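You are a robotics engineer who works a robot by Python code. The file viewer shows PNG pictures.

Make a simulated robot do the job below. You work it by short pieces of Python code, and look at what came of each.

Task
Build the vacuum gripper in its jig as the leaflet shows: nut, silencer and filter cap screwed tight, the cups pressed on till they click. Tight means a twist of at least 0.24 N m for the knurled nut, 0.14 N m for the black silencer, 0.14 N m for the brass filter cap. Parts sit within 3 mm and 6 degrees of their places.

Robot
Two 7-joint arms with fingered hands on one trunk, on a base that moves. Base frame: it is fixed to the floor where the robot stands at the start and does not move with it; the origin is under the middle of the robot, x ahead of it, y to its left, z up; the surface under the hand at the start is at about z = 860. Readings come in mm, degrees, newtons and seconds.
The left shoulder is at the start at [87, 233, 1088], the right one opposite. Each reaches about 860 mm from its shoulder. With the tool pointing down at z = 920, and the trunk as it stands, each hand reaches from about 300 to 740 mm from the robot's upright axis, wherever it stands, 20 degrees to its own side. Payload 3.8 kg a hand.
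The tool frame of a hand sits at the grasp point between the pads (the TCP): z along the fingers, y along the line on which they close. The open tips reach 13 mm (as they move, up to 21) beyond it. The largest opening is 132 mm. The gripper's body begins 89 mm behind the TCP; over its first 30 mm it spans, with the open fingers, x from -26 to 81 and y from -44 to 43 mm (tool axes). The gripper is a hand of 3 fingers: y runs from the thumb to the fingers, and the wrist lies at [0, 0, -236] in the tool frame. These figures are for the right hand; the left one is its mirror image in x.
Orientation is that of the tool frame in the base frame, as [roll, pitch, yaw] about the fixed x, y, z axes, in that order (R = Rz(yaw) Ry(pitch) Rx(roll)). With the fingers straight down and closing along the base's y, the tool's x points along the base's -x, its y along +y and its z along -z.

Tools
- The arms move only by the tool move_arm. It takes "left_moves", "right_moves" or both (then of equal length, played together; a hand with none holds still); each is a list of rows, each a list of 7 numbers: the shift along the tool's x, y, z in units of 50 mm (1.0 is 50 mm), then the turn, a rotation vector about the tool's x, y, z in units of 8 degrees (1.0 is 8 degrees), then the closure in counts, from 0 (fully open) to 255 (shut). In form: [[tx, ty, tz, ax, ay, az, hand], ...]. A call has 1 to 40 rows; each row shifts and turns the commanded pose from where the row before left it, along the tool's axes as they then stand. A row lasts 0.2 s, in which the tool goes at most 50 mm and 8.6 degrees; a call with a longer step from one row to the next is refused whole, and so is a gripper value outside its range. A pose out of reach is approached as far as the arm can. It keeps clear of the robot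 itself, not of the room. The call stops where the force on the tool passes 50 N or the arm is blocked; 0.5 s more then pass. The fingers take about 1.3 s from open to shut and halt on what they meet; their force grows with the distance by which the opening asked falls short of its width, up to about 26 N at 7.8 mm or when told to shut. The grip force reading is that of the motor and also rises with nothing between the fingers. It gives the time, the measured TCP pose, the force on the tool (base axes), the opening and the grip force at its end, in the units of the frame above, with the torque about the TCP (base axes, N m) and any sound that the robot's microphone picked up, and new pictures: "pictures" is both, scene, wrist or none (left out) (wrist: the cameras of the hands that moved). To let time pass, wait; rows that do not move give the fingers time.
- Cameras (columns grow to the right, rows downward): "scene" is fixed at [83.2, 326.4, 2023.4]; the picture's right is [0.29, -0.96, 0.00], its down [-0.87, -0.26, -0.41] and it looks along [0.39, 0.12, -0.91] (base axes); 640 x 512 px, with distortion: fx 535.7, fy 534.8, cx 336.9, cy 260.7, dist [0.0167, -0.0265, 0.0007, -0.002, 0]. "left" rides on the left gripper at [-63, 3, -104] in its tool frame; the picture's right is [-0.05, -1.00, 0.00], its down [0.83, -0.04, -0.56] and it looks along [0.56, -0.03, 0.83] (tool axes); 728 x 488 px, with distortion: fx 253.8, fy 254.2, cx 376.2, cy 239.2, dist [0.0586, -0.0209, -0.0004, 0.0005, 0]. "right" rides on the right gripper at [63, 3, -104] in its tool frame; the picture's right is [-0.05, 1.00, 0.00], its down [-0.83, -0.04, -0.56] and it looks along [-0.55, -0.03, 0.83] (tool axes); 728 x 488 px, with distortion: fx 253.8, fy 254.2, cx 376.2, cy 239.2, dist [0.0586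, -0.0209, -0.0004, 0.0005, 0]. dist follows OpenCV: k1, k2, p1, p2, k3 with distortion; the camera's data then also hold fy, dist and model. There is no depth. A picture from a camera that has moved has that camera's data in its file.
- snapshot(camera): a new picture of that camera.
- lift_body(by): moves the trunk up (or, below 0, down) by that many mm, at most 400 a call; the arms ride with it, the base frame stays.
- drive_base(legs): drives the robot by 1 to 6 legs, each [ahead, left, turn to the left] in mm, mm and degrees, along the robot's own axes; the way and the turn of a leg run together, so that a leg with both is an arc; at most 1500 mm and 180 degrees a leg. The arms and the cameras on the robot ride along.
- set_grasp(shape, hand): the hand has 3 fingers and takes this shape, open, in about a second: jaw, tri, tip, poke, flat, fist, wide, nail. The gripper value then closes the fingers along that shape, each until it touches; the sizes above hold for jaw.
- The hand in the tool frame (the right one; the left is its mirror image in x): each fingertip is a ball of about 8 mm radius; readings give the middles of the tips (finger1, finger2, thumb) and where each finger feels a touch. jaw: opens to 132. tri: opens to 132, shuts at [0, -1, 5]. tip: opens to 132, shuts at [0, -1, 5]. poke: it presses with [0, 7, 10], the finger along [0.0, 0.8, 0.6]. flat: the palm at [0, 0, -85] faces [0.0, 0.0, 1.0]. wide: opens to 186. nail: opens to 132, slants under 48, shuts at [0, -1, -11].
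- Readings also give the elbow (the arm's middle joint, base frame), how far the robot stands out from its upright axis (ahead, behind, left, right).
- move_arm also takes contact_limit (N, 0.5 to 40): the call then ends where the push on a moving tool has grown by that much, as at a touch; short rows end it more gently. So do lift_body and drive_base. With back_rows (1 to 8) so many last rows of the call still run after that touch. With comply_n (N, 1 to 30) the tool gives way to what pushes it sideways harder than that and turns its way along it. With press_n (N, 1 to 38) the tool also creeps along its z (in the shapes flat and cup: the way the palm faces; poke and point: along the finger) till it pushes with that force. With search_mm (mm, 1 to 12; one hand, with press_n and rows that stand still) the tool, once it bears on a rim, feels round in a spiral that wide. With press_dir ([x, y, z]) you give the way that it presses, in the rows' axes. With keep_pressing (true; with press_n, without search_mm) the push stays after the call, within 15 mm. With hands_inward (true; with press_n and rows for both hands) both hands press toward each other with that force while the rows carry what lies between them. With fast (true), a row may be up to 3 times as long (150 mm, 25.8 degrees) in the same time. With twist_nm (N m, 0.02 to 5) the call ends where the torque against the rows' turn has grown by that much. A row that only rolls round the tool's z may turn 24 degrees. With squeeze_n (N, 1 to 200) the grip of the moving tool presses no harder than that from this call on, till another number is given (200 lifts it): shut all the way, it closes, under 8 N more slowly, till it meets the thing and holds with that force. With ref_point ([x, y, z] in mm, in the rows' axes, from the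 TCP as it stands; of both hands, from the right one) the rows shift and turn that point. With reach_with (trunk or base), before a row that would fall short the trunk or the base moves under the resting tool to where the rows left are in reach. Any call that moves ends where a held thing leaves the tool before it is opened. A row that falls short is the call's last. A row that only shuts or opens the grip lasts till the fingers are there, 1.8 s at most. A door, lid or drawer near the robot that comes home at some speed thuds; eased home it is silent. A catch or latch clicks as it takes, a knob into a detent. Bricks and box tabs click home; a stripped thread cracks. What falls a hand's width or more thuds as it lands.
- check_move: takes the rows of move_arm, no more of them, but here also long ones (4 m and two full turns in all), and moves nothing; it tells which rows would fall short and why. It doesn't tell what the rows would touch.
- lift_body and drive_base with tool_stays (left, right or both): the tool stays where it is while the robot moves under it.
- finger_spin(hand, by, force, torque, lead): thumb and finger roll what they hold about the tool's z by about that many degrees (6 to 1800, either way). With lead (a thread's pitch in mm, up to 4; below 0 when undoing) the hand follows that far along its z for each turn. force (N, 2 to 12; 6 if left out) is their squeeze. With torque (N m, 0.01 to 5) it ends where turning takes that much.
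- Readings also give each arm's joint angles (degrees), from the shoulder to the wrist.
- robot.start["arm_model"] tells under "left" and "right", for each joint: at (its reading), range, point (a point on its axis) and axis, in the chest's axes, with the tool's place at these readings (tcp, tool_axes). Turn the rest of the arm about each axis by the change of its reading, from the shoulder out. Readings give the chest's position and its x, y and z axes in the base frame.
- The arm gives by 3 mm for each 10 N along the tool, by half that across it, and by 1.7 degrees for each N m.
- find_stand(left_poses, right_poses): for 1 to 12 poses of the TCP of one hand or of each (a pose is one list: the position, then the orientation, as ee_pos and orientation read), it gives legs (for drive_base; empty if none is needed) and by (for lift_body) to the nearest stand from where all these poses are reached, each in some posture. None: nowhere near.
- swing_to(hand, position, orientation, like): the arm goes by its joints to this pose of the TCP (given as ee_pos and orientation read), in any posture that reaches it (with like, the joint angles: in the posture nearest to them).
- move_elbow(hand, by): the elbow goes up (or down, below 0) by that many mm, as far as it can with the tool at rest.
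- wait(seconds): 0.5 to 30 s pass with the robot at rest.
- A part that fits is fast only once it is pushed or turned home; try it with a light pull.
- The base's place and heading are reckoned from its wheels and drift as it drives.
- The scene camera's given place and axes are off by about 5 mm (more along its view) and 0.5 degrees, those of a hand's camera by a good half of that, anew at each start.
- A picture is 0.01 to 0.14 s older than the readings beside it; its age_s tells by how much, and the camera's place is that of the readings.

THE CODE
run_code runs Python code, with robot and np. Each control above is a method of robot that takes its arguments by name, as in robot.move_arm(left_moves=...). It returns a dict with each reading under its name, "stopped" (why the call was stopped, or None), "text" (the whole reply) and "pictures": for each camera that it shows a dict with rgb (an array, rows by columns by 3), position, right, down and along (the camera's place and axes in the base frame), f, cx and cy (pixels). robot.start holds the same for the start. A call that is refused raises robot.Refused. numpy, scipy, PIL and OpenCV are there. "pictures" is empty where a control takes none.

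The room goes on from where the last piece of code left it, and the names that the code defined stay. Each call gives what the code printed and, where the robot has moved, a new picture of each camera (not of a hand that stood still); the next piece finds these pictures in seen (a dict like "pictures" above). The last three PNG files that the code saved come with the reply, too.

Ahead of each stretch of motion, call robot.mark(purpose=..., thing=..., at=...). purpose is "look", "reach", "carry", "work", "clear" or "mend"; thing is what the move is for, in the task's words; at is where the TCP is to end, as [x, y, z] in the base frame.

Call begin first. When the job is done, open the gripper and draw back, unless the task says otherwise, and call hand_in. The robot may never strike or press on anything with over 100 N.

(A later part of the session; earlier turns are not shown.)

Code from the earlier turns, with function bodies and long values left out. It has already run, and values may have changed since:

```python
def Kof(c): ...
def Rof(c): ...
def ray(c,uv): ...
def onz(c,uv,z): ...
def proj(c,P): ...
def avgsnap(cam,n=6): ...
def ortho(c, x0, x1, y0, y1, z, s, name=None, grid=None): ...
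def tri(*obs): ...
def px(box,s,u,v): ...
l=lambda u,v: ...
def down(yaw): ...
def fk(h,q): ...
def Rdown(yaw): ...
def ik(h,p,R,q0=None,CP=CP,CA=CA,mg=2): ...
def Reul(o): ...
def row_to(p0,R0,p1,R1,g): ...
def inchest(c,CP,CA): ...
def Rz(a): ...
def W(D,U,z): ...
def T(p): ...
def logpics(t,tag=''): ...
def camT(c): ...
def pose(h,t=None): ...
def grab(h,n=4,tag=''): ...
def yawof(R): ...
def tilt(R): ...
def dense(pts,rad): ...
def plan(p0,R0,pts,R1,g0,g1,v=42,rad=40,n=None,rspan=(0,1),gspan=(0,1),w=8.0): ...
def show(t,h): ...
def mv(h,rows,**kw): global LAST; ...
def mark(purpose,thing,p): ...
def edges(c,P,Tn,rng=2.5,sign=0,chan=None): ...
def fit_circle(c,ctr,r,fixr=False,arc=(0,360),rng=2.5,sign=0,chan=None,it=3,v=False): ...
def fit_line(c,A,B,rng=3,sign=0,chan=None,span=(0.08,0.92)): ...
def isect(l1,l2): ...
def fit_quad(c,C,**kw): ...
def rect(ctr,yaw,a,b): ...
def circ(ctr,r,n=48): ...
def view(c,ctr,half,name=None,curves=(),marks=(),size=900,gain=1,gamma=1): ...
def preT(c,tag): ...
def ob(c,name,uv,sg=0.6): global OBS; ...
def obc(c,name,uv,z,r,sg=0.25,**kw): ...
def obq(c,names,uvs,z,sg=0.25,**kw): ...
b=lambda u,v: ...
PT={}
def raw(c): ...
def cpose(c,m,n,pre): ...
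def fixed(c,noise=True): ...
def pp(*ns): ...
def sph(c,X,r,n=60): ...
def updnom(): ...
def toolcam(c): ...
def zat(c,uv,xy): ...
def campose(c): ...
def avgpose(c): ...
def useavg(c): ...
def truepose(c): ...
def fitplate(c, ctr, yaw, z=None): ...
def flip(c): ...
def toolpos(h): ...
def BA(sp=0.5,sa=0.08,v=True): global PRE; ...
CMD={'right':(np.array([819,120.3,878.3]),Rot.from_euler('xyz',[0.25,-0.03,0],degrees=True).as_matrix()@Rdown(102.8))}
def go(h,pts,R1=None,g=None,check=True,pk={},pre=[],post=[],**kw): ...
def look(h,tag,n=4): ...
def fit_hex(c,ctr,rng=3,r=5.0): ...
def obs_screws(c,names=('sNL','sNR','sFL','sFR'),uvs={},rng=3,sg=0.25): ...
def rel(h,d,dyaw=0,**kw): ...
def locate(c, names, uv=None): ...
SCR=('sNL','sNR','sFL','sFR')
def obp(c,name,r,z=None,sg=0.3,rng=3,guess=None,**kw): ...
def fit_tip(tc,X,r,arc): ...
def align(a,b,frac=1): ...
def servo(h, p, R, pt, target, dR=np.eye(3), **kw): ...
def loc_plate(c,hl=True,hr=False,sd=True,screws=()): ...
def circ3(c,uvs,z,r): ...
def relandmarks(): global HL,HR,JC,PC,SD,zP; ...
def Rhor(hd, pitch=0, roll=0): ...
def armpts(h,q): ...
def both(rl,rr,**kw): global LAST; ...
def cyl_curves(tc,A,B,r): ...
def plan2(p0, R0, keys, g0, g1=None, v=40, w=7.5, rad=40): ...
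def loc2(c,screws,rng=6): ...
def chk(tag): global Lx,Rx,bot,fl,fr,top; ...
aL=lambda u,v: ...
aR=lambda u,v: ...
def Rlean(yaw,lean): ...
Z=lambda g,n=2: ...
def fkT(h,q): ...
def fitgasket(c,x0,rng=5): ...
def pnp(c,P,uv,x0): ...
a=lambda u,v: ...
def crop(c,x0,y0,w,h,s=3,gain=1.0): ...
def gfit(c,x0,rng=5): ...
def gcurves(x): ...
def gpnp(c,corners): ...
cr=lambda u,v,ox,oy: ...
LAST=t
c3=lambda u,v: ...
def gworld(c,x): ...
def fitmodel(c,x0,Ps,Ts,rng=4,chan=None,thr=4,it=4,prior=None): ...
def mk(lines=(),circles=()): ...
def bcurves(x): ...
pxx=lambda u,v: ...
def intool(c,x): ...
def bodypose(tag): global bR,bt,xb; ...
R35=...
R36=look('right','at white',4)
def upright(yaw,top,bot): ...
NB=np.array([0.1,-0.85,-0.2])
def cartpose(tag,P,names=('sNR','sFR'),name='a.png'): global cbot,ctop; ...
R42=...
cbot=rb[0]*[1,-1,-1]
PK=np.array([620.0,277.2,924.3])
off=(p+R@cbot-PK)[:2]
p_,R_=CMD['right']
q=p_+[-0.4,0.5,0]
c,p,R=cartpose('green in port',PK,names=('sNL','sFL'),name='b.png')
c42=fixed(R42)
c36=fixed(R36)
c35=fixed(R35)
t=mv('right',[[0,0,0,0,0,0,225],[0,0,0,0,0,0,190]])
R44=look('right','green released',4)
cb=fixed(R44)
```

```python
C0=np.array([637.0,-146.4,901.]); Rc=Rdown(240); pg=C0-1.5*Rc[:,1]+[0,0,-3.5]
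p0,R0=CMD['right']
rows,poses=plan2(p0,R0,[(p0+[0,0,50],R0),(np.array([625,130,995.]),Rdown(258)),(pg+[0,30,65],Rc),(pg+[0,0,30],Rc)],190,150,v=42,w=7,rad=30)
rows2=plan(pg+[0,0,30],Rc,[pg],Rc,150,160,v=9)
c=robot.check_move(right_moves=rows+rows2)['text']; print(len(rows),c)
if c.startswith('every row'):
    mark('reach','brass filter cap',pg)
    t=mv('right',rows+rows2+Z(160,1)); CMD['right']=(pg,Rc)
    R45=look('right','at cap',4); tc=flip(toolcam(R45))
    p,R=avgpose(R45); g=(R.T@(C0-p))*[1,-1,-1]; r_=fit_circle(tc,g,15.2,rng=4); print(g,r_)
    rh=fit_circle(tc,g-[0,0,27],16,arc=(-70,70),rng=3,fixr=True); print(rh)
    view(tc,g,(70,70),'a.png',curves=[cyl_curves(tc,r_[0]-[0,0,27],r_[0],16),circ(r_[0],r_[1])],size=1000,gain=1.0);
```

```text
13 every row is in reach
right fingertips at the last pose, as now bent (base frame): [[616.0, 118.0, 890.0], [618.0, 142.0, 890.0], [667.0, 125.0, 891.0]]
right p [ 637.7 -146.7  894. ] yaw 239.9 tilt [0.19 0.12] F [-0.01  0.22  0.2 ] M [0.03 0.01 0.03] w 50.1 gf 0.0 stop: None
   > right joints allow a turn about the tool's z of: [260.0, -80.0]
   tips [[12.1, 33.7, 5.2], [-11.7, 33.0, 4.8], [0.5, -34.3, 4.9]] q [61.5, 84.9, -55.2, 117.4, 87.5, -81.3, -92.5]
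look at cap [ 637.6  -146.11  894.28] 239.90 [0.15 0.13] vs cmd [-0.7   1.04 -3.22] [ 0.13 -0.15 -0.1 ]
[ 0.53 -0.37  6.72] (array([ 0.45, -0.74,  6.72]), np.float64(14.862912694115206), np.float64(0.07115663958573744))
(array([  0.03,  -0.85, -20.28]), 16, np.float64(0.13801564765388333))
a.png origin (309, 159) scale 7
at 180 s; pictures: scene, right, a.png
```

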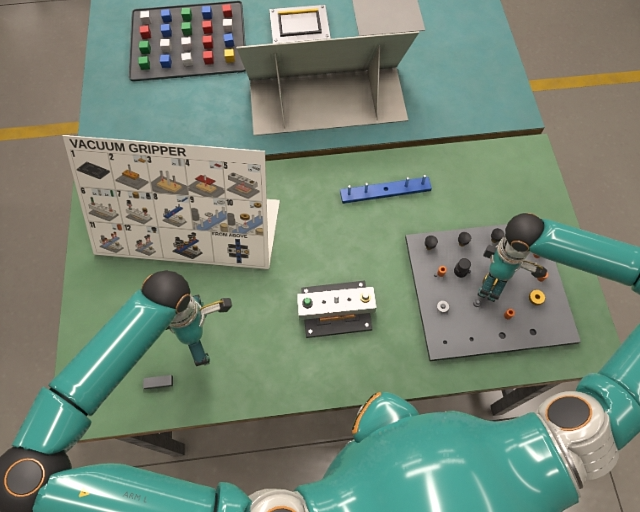

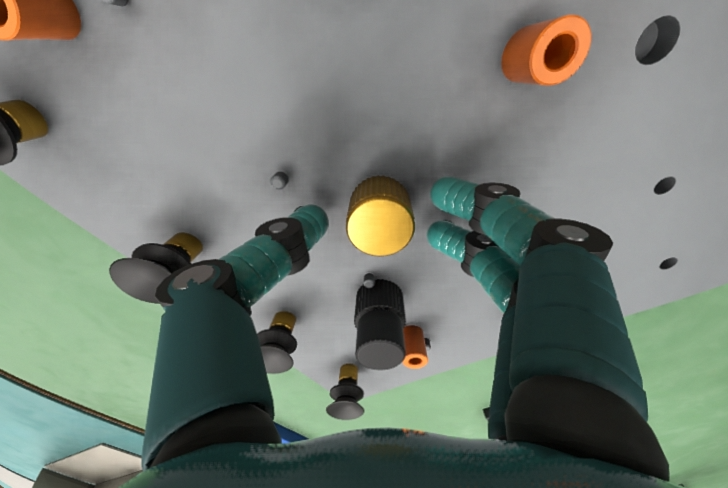

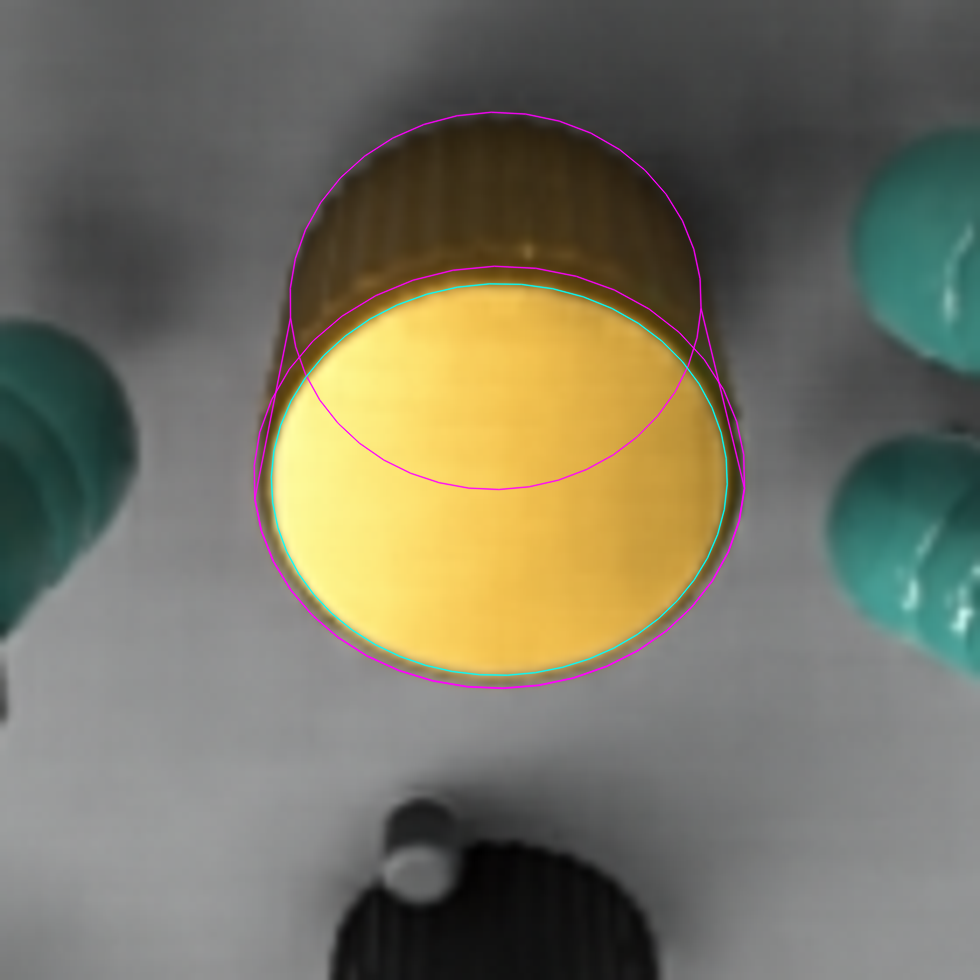

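```python
t=mv('right',[[0,0,0,0,0,0,g] for g in (185,200,230,255)],squeeze_n=20)
R46=look('right','cap gripped',4); tc=flip(toolcam(R46)); r_=fit_circle(tc,r_[0],14.9,rng=4); print(r_)
rh=fit_circle(tc,r_[0]-[0,0,27],16,arc=(-20,60),rng=3,fixr=True); print(rh)
view(tc,g,(70,70),'a.png',curves=[cyl_curves(tc,r_[0]-[0,0,27],r_[0],16),circ(r_[0],r_[1])],size=1000,gain=1.2);
ctop=r_[0]*[1,-1,-1]-[0.2,0,0]; cbot=ctop+[0,0,27]
PB=np.array([619.7,149.1,924.3])
Rt=Rdown(335); pt=np.array([*PB[:2],946])-Rt@cbot-NB
p0,R0=CMD['right']
rows,poses=plan2(p0,R0,[(p0+[0,5,75],Rdown(248)),(pt+[0,-50,28],Rdown(322)),(pt+[0,0,14],Rt)],255,v=38,w=8,rad=35)
r3=plan(pt+[0,0,14],Rt,[pt],Rt,255,255,n=3)
turn=[[0,0,0,0,0,3,255]]*13
c=robot.check_move(right_moves=rows+r3+[[0,0,.5,0,0,0,255]]+turn)['text']; print(len(rows),c)
```

```text
right p [ 637.52 -146.62  894.2 ] yaw 240.0 tilt [0.19 0.12] F [0.79 0.3  0.3 ] M [0.01 0.01 0.  ] w 25.8 gf 19.9 stop: None
   > right_touch: [[9.4, 14.6, 3.5], [-9.1, 15.1, 4.7], [-1.1, -13.7, 3.3]]
   > right joints allow a turn about the tool's z of: [260.0, -80.0]
   tips [[12.1, 19.0, 3.6], [-12.1, 19.3, 4.7], [-0.1, -20.8, 2.8]] q [61.5, 84.9, -55.1, 117.4, 87.5, -81.3, -92.5]
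look cap gripped [ 637.42 -146.    894.5 ] 239.96 [0.16 0.15] vs cmd [-0.88  1.15 -3.  ] [ 0.15 -0.16 -0.04]
(array([ 0.15, -1.72,  6.72]), np.float64(14.87887341492361), np.float64(0.1042698860895331))
(array([ -0.28,  -1.74, -20.28]), 16, np.float64(0.14473355279239422))
a.png origin (309, 159) scale 7
15 every row is in reach
right fingertips at the last pose, as now bent (base frame): [[525.0, 389.0, 936.0], [509.0, 371.0, 935.0], [488.0, 407.0, 937.0]]
at 183 s; pictures: scene, right, a.png
```

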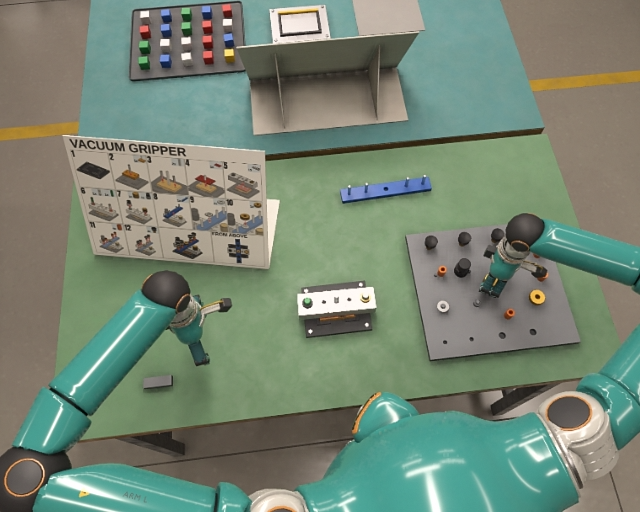

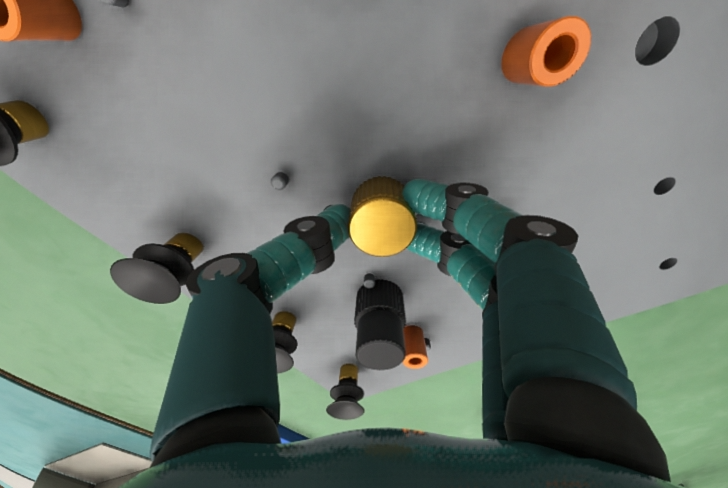

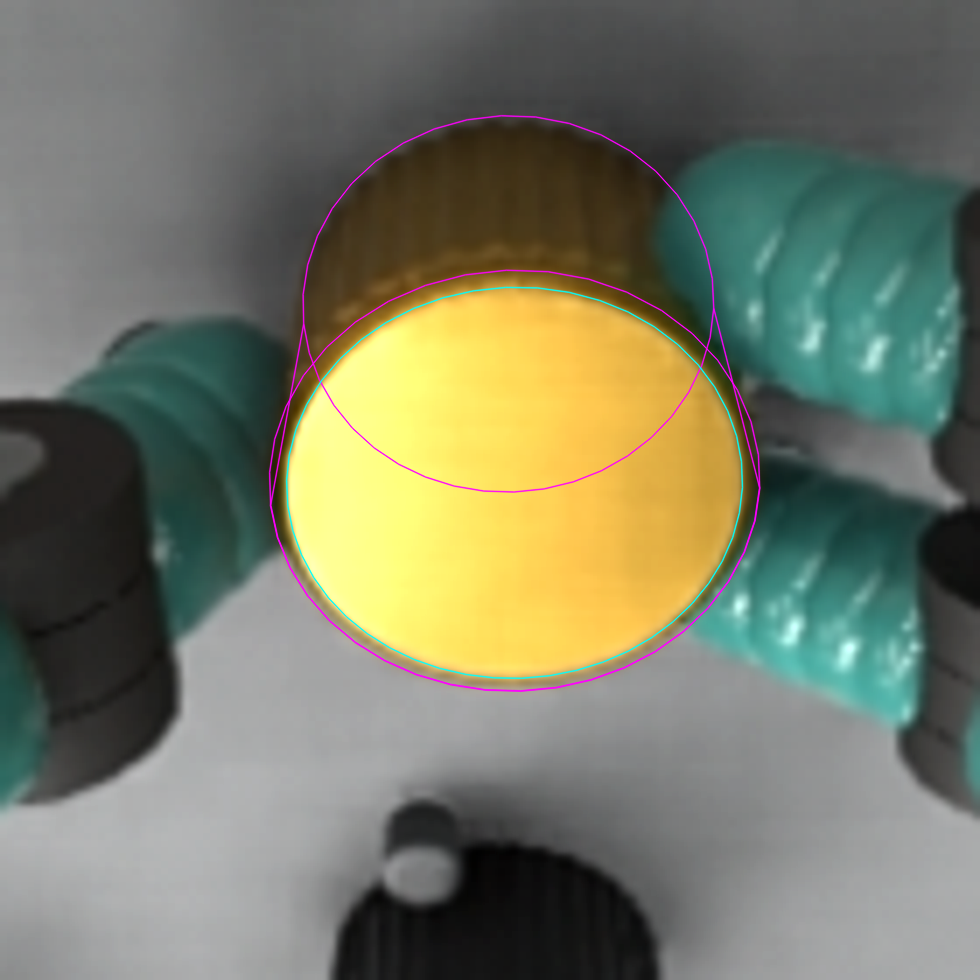

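```python
mark('carry','brass filter cap',[619.7,149.1,943])
pt2=pt-[0,0,12]
r3=plan(pt+[0,0,14],Rt,[pt2],Rt,255,255,v=6)
t=mv('right',rows+r3+Z(255,1)); CMD['right']=(pt2,Rt)
def cappose(tag,P,names,r,rtop,name='a.png',refit=True):
    global ctop,cbot
    c=look('right',tag,4); obs_screws(c,names=names,rng=4); locate(c,SCR); cb=fixed(c); p,R=truepose(c)
    tc=flip(toolcam(c)); r_=fit_circle(tc,ctop*[1,-1,-1],rtop,rng=3); print('top in tool',r_)
    print('bottom',p+R@cbot,'top',p+R@ctop,'off',(p+R@cbot-P))
    view(cb,P,(100,100),name,curves=[cyl_curves(cb,p+R@cbot,p+R@ctop,r),circ(P,11.5),circ(P-[0,0,8],11.5)]+[circ(PT[n],5) for n in names],size=1000,gain=1.2); return c,p,R
c,p,R=cappose('cap over port',PB,SCR,16,14.9)
```

```text
right p [620.54 151.76 952.7 ] yaw 334.9 tilt [0.22 0.23] F [-0.34  0.7  -1.3 ] M [ 0.01 -0.05  0.  ] w 25.6 gf 19.5 stop: None
   > right_touch: [[8.9, 14.6, 4.2], [-9.3, 15.5, 4.9], [0.2, -13.1, 2.8]]
   > right joints allow a turn about the tool's z of: [330.0, -10.0]
   tips [[12.1, 19.0, 3.6], [-12.1, 19.3, 4.7], [-0.1, -20.8, 2.8]] q [88.0, 38.0, -61.8, 101.9, 84.9, -98.3, -154.7]
look cap over port [619.81 152.21 952.79] 334.90 [0.23 0.27] vs cmd [-0.56  0.72 -1.68] [ 0.27 -0.23 -0.1 ]
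cap over port sNL [1.17 1.68 0.  ] r 2.62 rms 0.57
sNR fail
cap over port sFL [-0.39 -0.04  0.  ] r 4.63 rms 0.26
cap over port sFR [-0.03  0.17  0.  ] r 4.73 rms 0.08
n [ 0.08 -0.17  0.21  0.   -0.   -0.07] res [-0.56 -0.51  0.53  0.41]
top in tool (array([ 0.43, -1.72,  6.72]), np.float64(14.923955172081564), np.float64(0.2882952308199178))
bottom [619.24 150.67 932.72] top [619.13 150.54 959.72] off [-0.46  1.57  8.42]
a.png origin (283, 96) scale 5
at 187 s; pictures: scene, right, a.png
```

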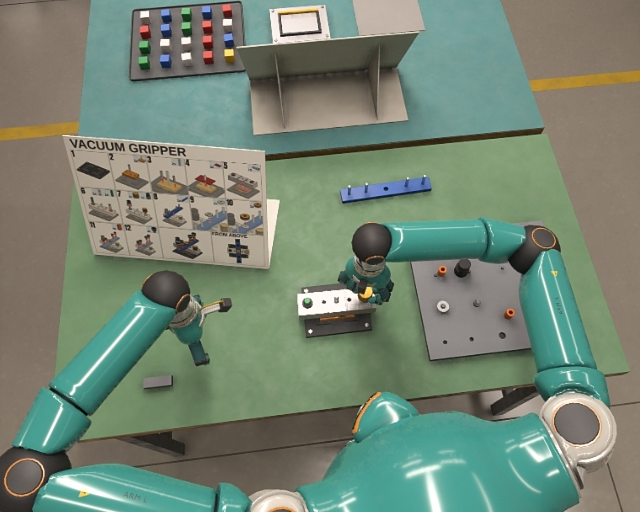

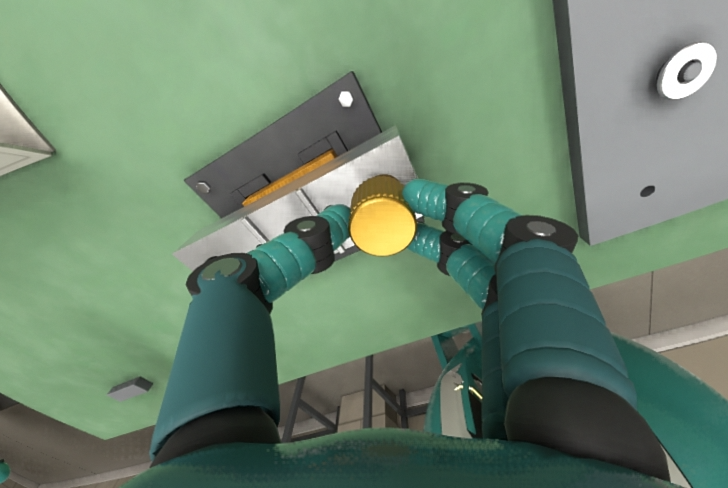

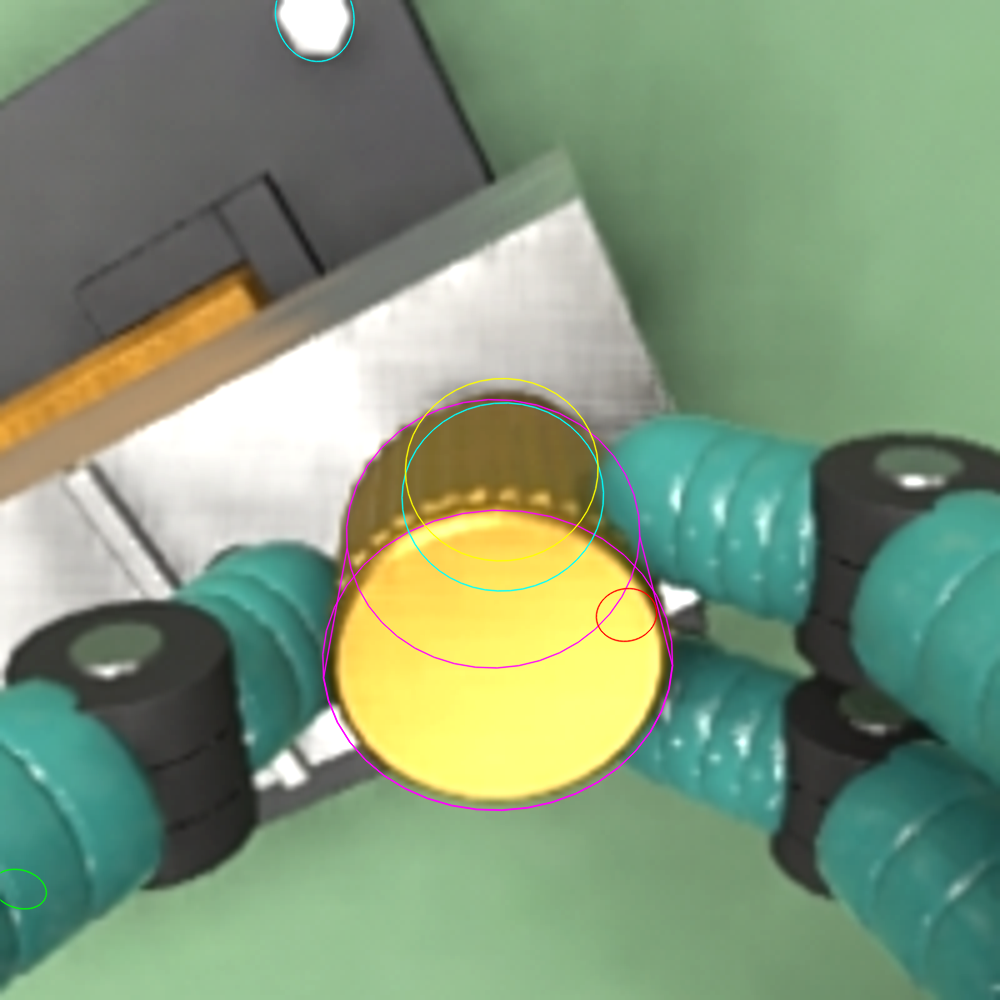

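```python
R47=c; cb=fixed(c)
BE=mk([((-82,-25,0),(20,-25,0),40),((-85,-23,0),(-85,3,0),20)])
x,e,n=fitmodel(cb,[619.8,213.1,916.3,0,0,89.85],*BE,rng=3,prior=[3,3,.01,.01,.01,.3]); print(x,e,n, x[:3]+Rz(x[5])@[-64,0,8])
view(cb,PB+[12,-8,0],(55,55),'a.png',curves=[cyl_curves(cb,p+R@cbot,p+R@ctop,16),circ(x[:3]+Rz(x[5])@[-64,0,0],11.5),bcurves(x)[0]],size=1100,gain=1.2);
tc=flip(toolcam(c)); print(fit_circle(tc,cbot*[1,-1,-1],16,arc=(25,75),rng=3,fixr=True),fit_circle(tc,cbot*[1,-1,-1],16,arc=(-20,75),rng=3,fixr=True))
```

```text
[619.47 213.13 916.3   -0.     0.    89.22] 0.09151765740250764 59 [618.59 149.13 924.3 ]
a.png origin (331, 116) scale 10
(array([ -0.45,  -1.25, -20.28]), 16, np.float64(0.1500236135715675)) (array([  0.54,  -2.18, -20.28]), 16, np.float64(0.2967057621037921))
at 187 s; pictures: a.png
```

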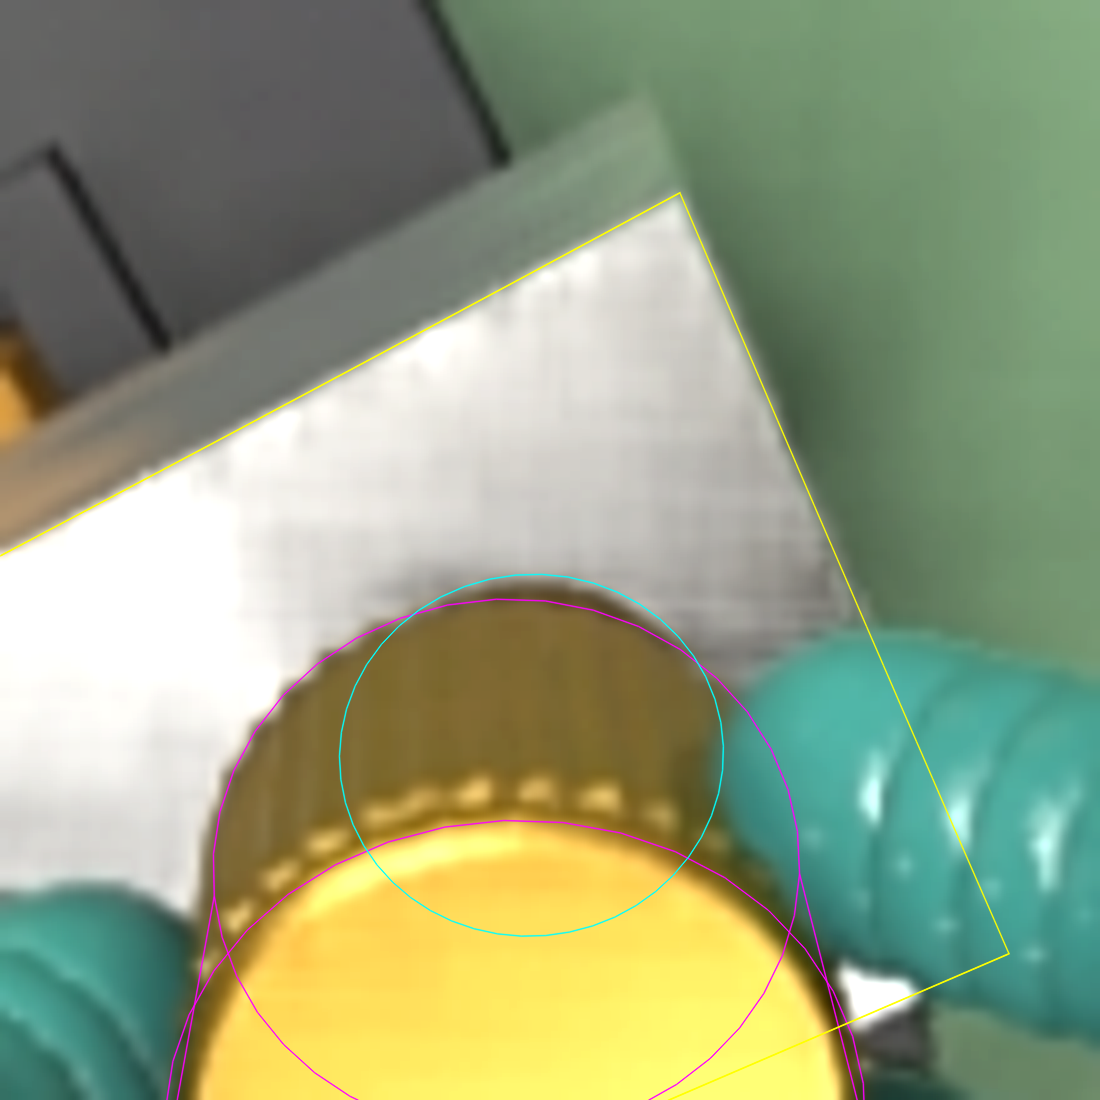

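```python
PB=np.array([618.6,149.1,924.3])
t=rel('right',[-0.3,-1.2,-5.5],pk=dict(n=4),post=Z(255,1))
def capfit(tag,P,names,side=-1,r=16,name='a.png'):
    c=look('right',tag,4); obs_screws(c,names=names,rng=4); locate(c,SCR); cb=fixed(c); p,R=truepose(c)
    x,e,n=fitmodel(cb,[619.5,213.1,916.3,0,0,89.4],*BE,rng=3,prior=[3,3,.01,.01,.01,.5]); Pn=x[:3]+Rz(x[5])@[64*side,0,8]
    print('body',x,e,n,'port',Pn,'cap bottom',p+R@cbot,'off',p+R@cbot-Pn)
    view(cb,Pn,(70,70),name,curves=[cyl_curves(cb,p+R@cbot,p+R@ctop,r),circ(Pn-[0,0,8],11.5),bcurves(x)[0]],size=1100,gain=1.2); return c,p,R,Pn
c,p,R,Pn=capfit('cap at port',PB,('sFL','sFR'))
```

```text
right p [618.19 151.4  947.5 ] yaw 334.9 tilt [0.22 0.23] F [-0.47 -0.56 -0.6 ] M [0.02 0.01 0.  ] w 25.6 gf 19.8 stop: None
   > right_touch: [[9.4, 14.3, 4.2], [-8.6, 15.3, 5.4], [0.4, -14.2, 2.2]]
   > right joints allow a turn about the tool's z of: [330.0, -10.0]
   tips [[12.1, 19.0, 3.6], [-12.1, 19.3, 4.7], [-0.1, -20.8, 2.8]] q [87.4, 38.1, -62.2, 102.3, 84.3, -97.9, -154.6]
look cap at port [618.52 151.96 947.03] 334.85 [0.21 0.21] vs cmd [-1.55  1.67 -1.95] [ 0.21 -0.21 -0.15]
cap at port sFL [-0.33  1.1   0.  ] r 5.01 rms 0.39
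cap at port sFR [-0.25  0.88  0.  ] r 4.72 rms 0.07
n [ 0.21 -0.69 -0.11 -0.04 -0.01 -0.  ] res [ 0.22 -0.2 ]
body [619.39 213.22 916.3   -0.     0.    89.24] 0.08158617514923905 55 port [618.54 149.23 924.3 ] cap bottom [618.05 149.72 926.6 ] off [-0.49  0.49  2.3 ]
a.png origin (311, 131) scale 8
at 188 s; pictures: scene, right, a.png
```

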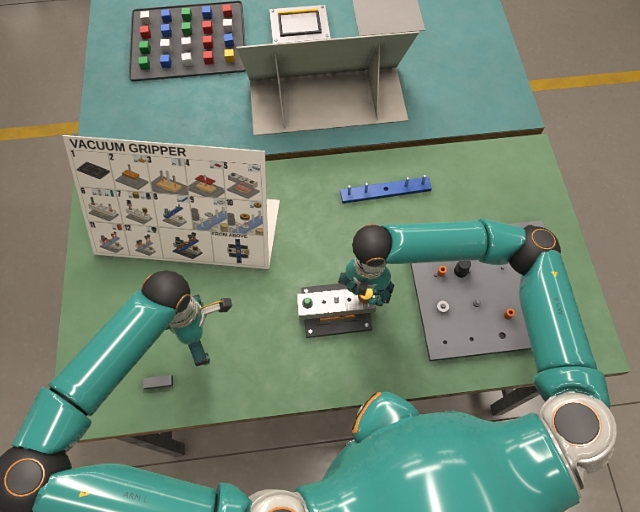

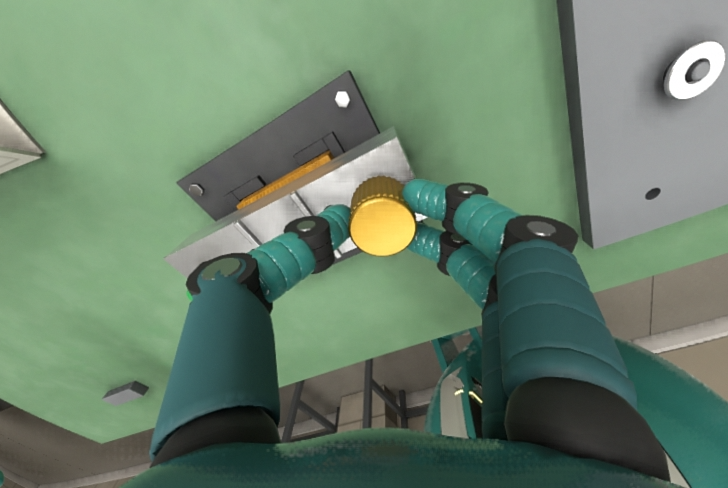

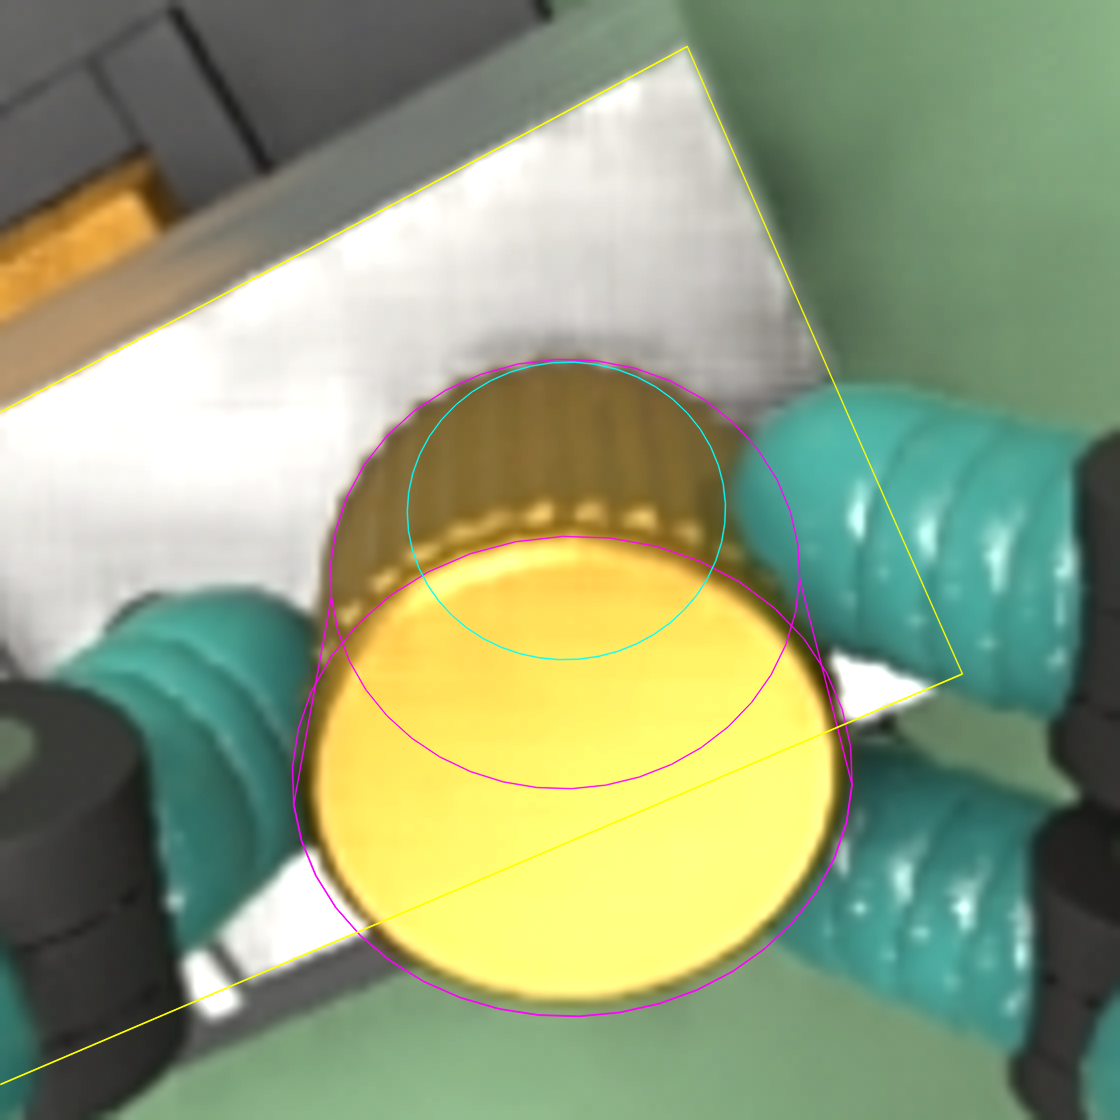

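```python
p_,R_=CMD['right']; q=p_+[0,-0.4,0]
t=go('right',[q+[0,0,-0.8],q+[0,0,-11]],pk=dict(v=1.3,rad=0.2),contact_limit=3.0)
c,p,R,Pn=capfit('cap set',PB,('sFR',))
```

```text
right p [618.68 151.28 944.1 ] yaw 334.9 tilt [0.08 0.18] F [-0.05 -0.85  0.8 ] M [-0.07  0.04 -0.04] w 25.6 gf 20.0 stop: stopped in row 8 (right hand): the force on the tool changed by as much as was asked; the commanded pose now lies on the row's line, as far along as the tool got
   > right_touch: [[9.3, 13.7, 3.7], [-9.0, 15.0, 5.1], [-0.4, -13.6, 3.1]]
   > right joints allow a turn about the tool's z of: [330.0, -10.0]
   > stopped in row 8 (right hand): the force on the tool changed by as much as was asked; the commanded pose now lies on the row's line, as far along as the tool got
   tips [[12.1, 19.0, 3.6], [-12.1, 19.3, 4.7], [-0.1, -20.8, 2.8]] q [87.0, 38.0, -62.4, 102.2, 84.0, -97.6, -154.8]
   CMD reset
look cap set [618.83 151.42 943.25] 334.85 [0.09 0.11] vs cmd [ 0.15  0.14 -0.85] [-0.07 -0.   -0.05]
cap set sFR [-0.3   1.03  0.  ] r 4.72 rms 0.10
n [ 0.24 -0.82 -0.13 -0.05 -0.01 -0.  ] res [ 0.26 -0.23]
body [619.14 213.13 916.3    0.    -0.    89.01] 0.10076364605319293 55 port [618.04 149.14 924.3 ] cap bottom [618.36 149.01 922.8 ] off [ 0.32 -0.13 -1.5 ]
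a.png origin (311, 136) scale 8
at 190 s; pictures: scene, right, a.png
```

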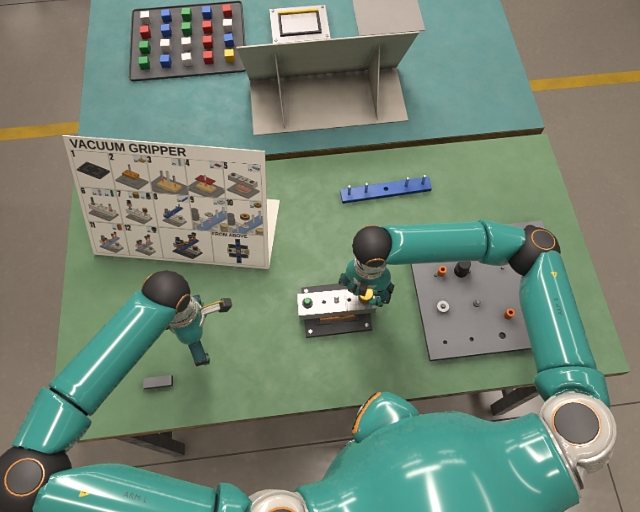

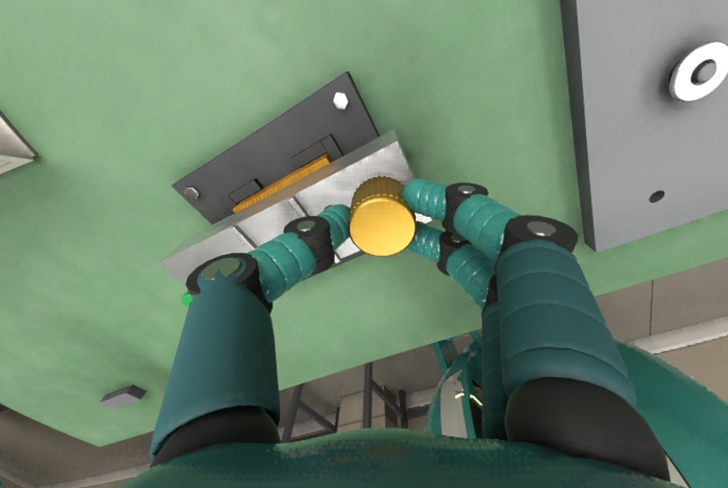

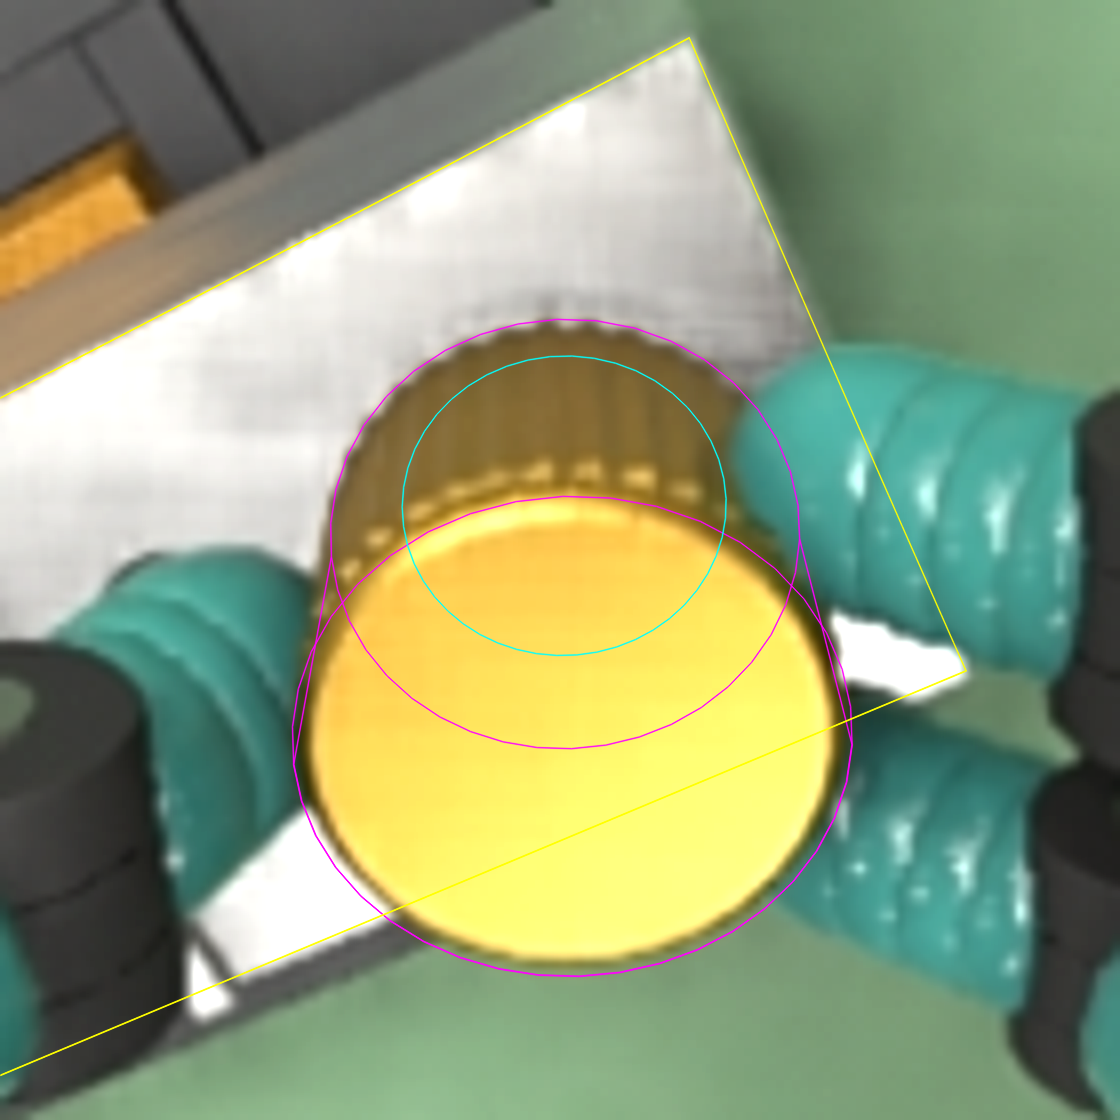

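```python
mark('work','brass filter cap',[618.7,151,938])
def screw(h,deg,step,twist,press=3,ref=(0,1.7,0),g=255,**kw):
    n=int(round(abs(deg)/step)); z0=pose(h)[0][2]; y0=yawof(pose(h)[1]); q0=LAST[h+'_joint angles'][6]
    rows=[[0,0,0,0,0,deg/n/8,g]]*n
    k=dict(twist_nm=twist,ref_point=list(ref)); k.update(kw)
    if press: k['press_n']=press
    t=mv(h,rows,**k); CMD[h]=pose(h)
    print('turned %.1f (q7 %.1f) sank %.2f'%((y0-yawof(pose(h)[1]))%360,t[h+'_joint angles'][6]-q0,z0-pose(h)[0][2]),[l for l in t['text'].split('\n') if 'sound' in l or 'heard' in l or (h in l and 'moment' in l)]); return t
t=screw('right',180,12,0.15,squeeze_n=14)
print(t['text'])
```

```text
right p [617.54 146.53 942.6 ] yaw 154.8 tilt [0.22 0.01] F [-1.92  0.86  1.  ] M [0.04 0.04 0.  ] w 25.0 gf 13.3 stop: None
   > right_touch: [[9.1, 14.2, 4.5], [-8.6, 15.4, 5.0], [-0.7, -14.1, 2.8]]
   > right joints allow a turn about the tool's z of: [150.0, -190.0]
   tips [[11.6, 19.0, 4.5], [-12.1, 19.3, 4.7], [-0.1, -20.8, 2.8]] q [79.7, 34.0, -52.7, 102.6, 77.5, -106.5, 23.9]
turned 180.1 (q7 178.7) sank 1.50 ['right_moment: [0.02, 0.05, 0.0]']
clock: 193.8
left_ee_pos: [294.0, 668.4, 1008.3]
left_orientation: [-179.8, -0.1, 124.1]
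left_ft_force: [0.2, -0.1, 1.4]
left_moment: [-0.02, -0.04, -0.02]
left_gripper_width: 74.3
left_grip_force: 0.0
left_shape: jaw
left_fingertips: [[-12.3, 44.8, 4.5], [12.0, 45.0, 5.3], [0.0, -46.6, 4.0]]
left_joint angles: [107.9, 88.6, -91.8, 115.5, 105.5, -81.0, 47.1]
left_elbow: [2.7, 708.0, 1285.1]
right_ee_pos: [503.2, 386.8, 942.6]
right_orientation: [179.9, 0.2, 179.0]
right_ft_force: [-2.1, 0.0, 1.0]
right_moment: [0.02, 0.05, 0.0]
right_gripper_width: 25.0
right_grip_force: 13.3
right_shape: tip
right_fingertips: [[11.6, 19.0, 4.5], [-12.1, 19.3, 4.7], [-0.1, -20.8, 2.8]]
right_touch: [[9.1, 14.2, 4.5], [-8.6, 15.4, 5.0], [-0.7, -14.1, 2.8]]
right_joint angles: [79.7, 34.0, -52.7, 102.6, 77.5, -106.5, 23.9]
right_elbow: [587.8, 112.2, 1102.7]
right joints allow a turn about the tool's z of: [150.0, -190.0]
trunk travel left (down, up): [-465.0, 16.0]
robot x, y, heading: [127.0, 185.0, 33.7]
stands out: [482.0, 280.0, 583.0, 381.0]
chest position: [123.4, 181.4, 1170.3]
chest axes: [[0.8138, 0.5459, -0.1993], [-0.557, 0.8305, -0.0001], [0.1654, 0.1111, 0.9799]]
at 194 s; pictures: scene, right
```

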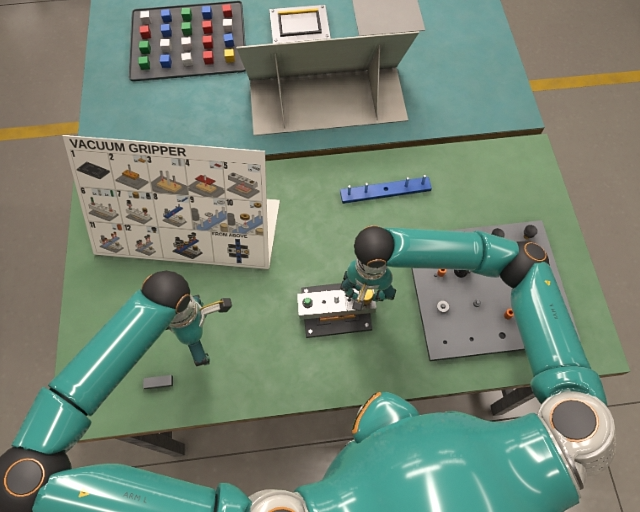

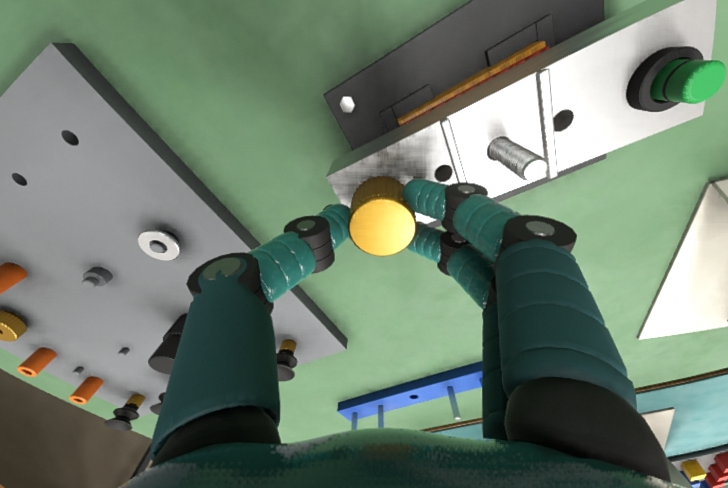

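```python
def capz(tag,h='right',rt=14.9):
    c=look(h,tag,5); tc=flip(toolcam(c)); r_=fit_circle(tc,ctop*[1,-1,-1],rt,rng=3); print('  top in tool',r_); return c
c=capz('cap 180')
t=screw('right',140,10,0.15)
c=capz('cap 320')
```

```text
look cap 180 [617.83 147.1  942.15] 154.80 [0.11 0.06] vs cmd [ 0.29  0.57 -0.45] [0.06 0.11 0.  ]
  top in tool (array([ 0.45, -1.72,  6.72]), np.float64(14.886678075877196), np.float64(0.08899936180160745))
right p [618.28 150.15 941.1 ] yaw 14.8 tilt [0.19 0.05] F [-0.84  2.02  1.5 ] M [-0.02 -0.    0.04] w 25.0 gf 14.1 stop: None
   > right_touch: [[9.2, 13.6, 5.4], [-9.2, 14.5, 4.7], [0.1, -14.2, 2.8]]
   > right joints allow a turn about the tool's z of: [10.0, -330.0]
   tips [[11.6, 19.0, 4.5], [-12.1, 19.3, 4.7], [-0.1, -20.8, 2.8]] q [73.0, 27.0, -42.6, 102.0, 68.6, -116.4, 160.8]
turned 140.0 (q7 136.9) sank 1.50 ['right_moment: [-0.02, -0.01, 0.04]']
look cap 320 [617.23 150.72 941.72] 14.73 [0.23 0.08] vs cmd [-1.06  0.57  0.62] [ 0.03 -0.04 -0.07]
  top in tool (array([ 0.59, -1.66,  6.72]), np.float64(14.928080419045092), np.float64(0.14357750928324456))
at 197 s; pictures: scene, right
```

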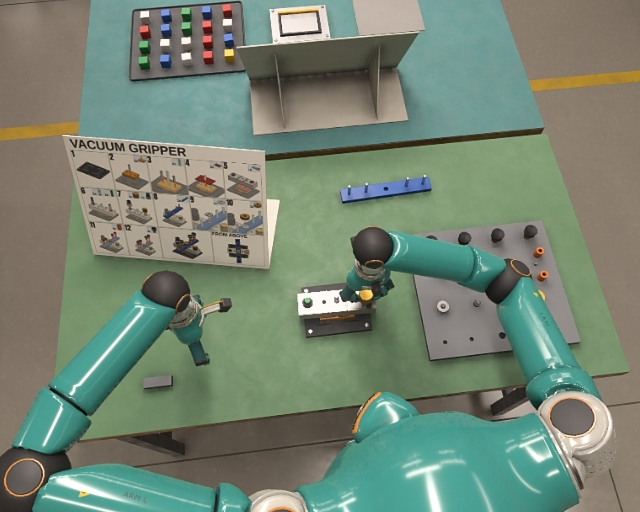

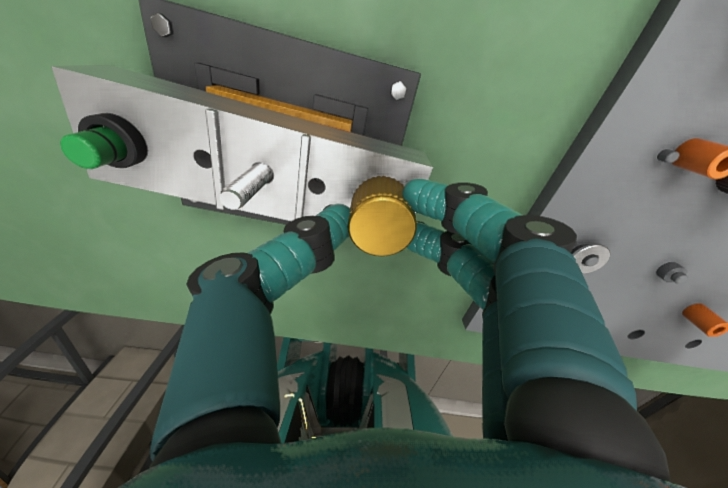

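```python
rows=[[0,0,0,0,0,0,185]]+[[0,0,0,0,0,-a/8,185] for a in (12,20,22,22,16,8)]
t=mv('right',rows,ref_point=[0,1.7,0]); CMD['right']=pose('right')
c=capz('cap regrip')
t=robot.finger_spin(hand='right',by=360,force=6,torque=0.1,lead=1.5); LAST=t; print(t['text']); CMD['right']=pose('right')
c=capz('cap spun')
```

```text
right p [617.15 148.35 942.1 ] yaw 114.9 tilt [0.18 0.08] F [-0.43  0.74  0.  ] M [0.01 0.01 0.02] w 37.5 gf 0.1 stop: None
   > right joints allow a turn about the tool's z of: [110.0, -230.0]
   tips [[11.7, 25.8, 4.9], [-11.1, 26.3, 4.9], [0.2, -27.5, 3.7]] q [87.5, 38.8, -63.7, 103.0, 84.6, -96.4, 65.7]
look cap regrip [617.09 148.54 941.7 ] 114.91 [0.17 0.14] vs cmd [-0.06  0.18 -0.4 ] [0.06 0.01 0.01]
  top in tool (array([-0.16, -1.76,  6.72]), np.float64(15.34491056207806), np.float64(0.31085998432871415))
clock: 227.1
left_ee_pos: [294.2, 668.4, 1008.2]
left_orientation: [-179.8, -0.1, 124.1]
left_ft_force: [0.2, 0.4, 0.1]
left_mean force: [0.05, 0.08, 0.29]
left_moment: [0.03, 0.0, -0.04]
left_gripper_width: 74.3
left_grip_force: 0.0
left_shape: jaw
left_fingertips: [[-12.3, 44.8, 4.5], [12.0, 45.0, 5.3], [0.0, -46.6, 4.0]]
left_joint angles: [107.7, 88.5, -92.0, 115.4, 105.5, -80.9, 47.1]
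left_elbow: [0.5, 706.3, 1283.5]
right_ee_pos: [501.7, 388.9, 938.1]
right_orientation: [179.8, 0.0, 139.1]
right_ft_force: [-0.6, 0.1, -0.7]
right_mean force: [0.01, 0.15, -0.12]
right_moment: [0.0, 0.02, -0.01]
right_gripper_width: 36.5
right_grip_force: 0.1
right_shape: tip
right_fingertips: [[11.7, 25.8, 4.9], [-11.1, 26.3, 4.9], [0.2, -27.5, 3.7]]
right_joint angles: [80.3, 34.3, -54.3, 102.3, 77.9, -104.9, 63.9]
right_elbow: [591.0, 111.2, 1102.4]
trunk travel left (down, up): [-466.0, 16.0]
robot x, y, heading: [127.1, 185.0, 33.7]
stands out: [493.0, 280.0, 583.0, 381.0]
chest position: [123.7, 181.4, 1169.8]
chest axes: [[0.8142, 0.5462, -0.1967], [-0.5571, 0.8305, 0.0], [0.1634, 0.1096, 0.9805]]
fingers rolled: 360.0
strokes: 4
look cap spun [618.23 148.98 938.44] 114.87 [0.2  0.13] vs cmd [ 1.2  -0.08  0.34] [ 0.04 -0.02 -0.03]
  top in tool (array([-0.44,  0.01,  6.72]), np.float64(15.321626051673062), np.float64(0.24739971720547618))
at 227 s; pictures: scene, right
```

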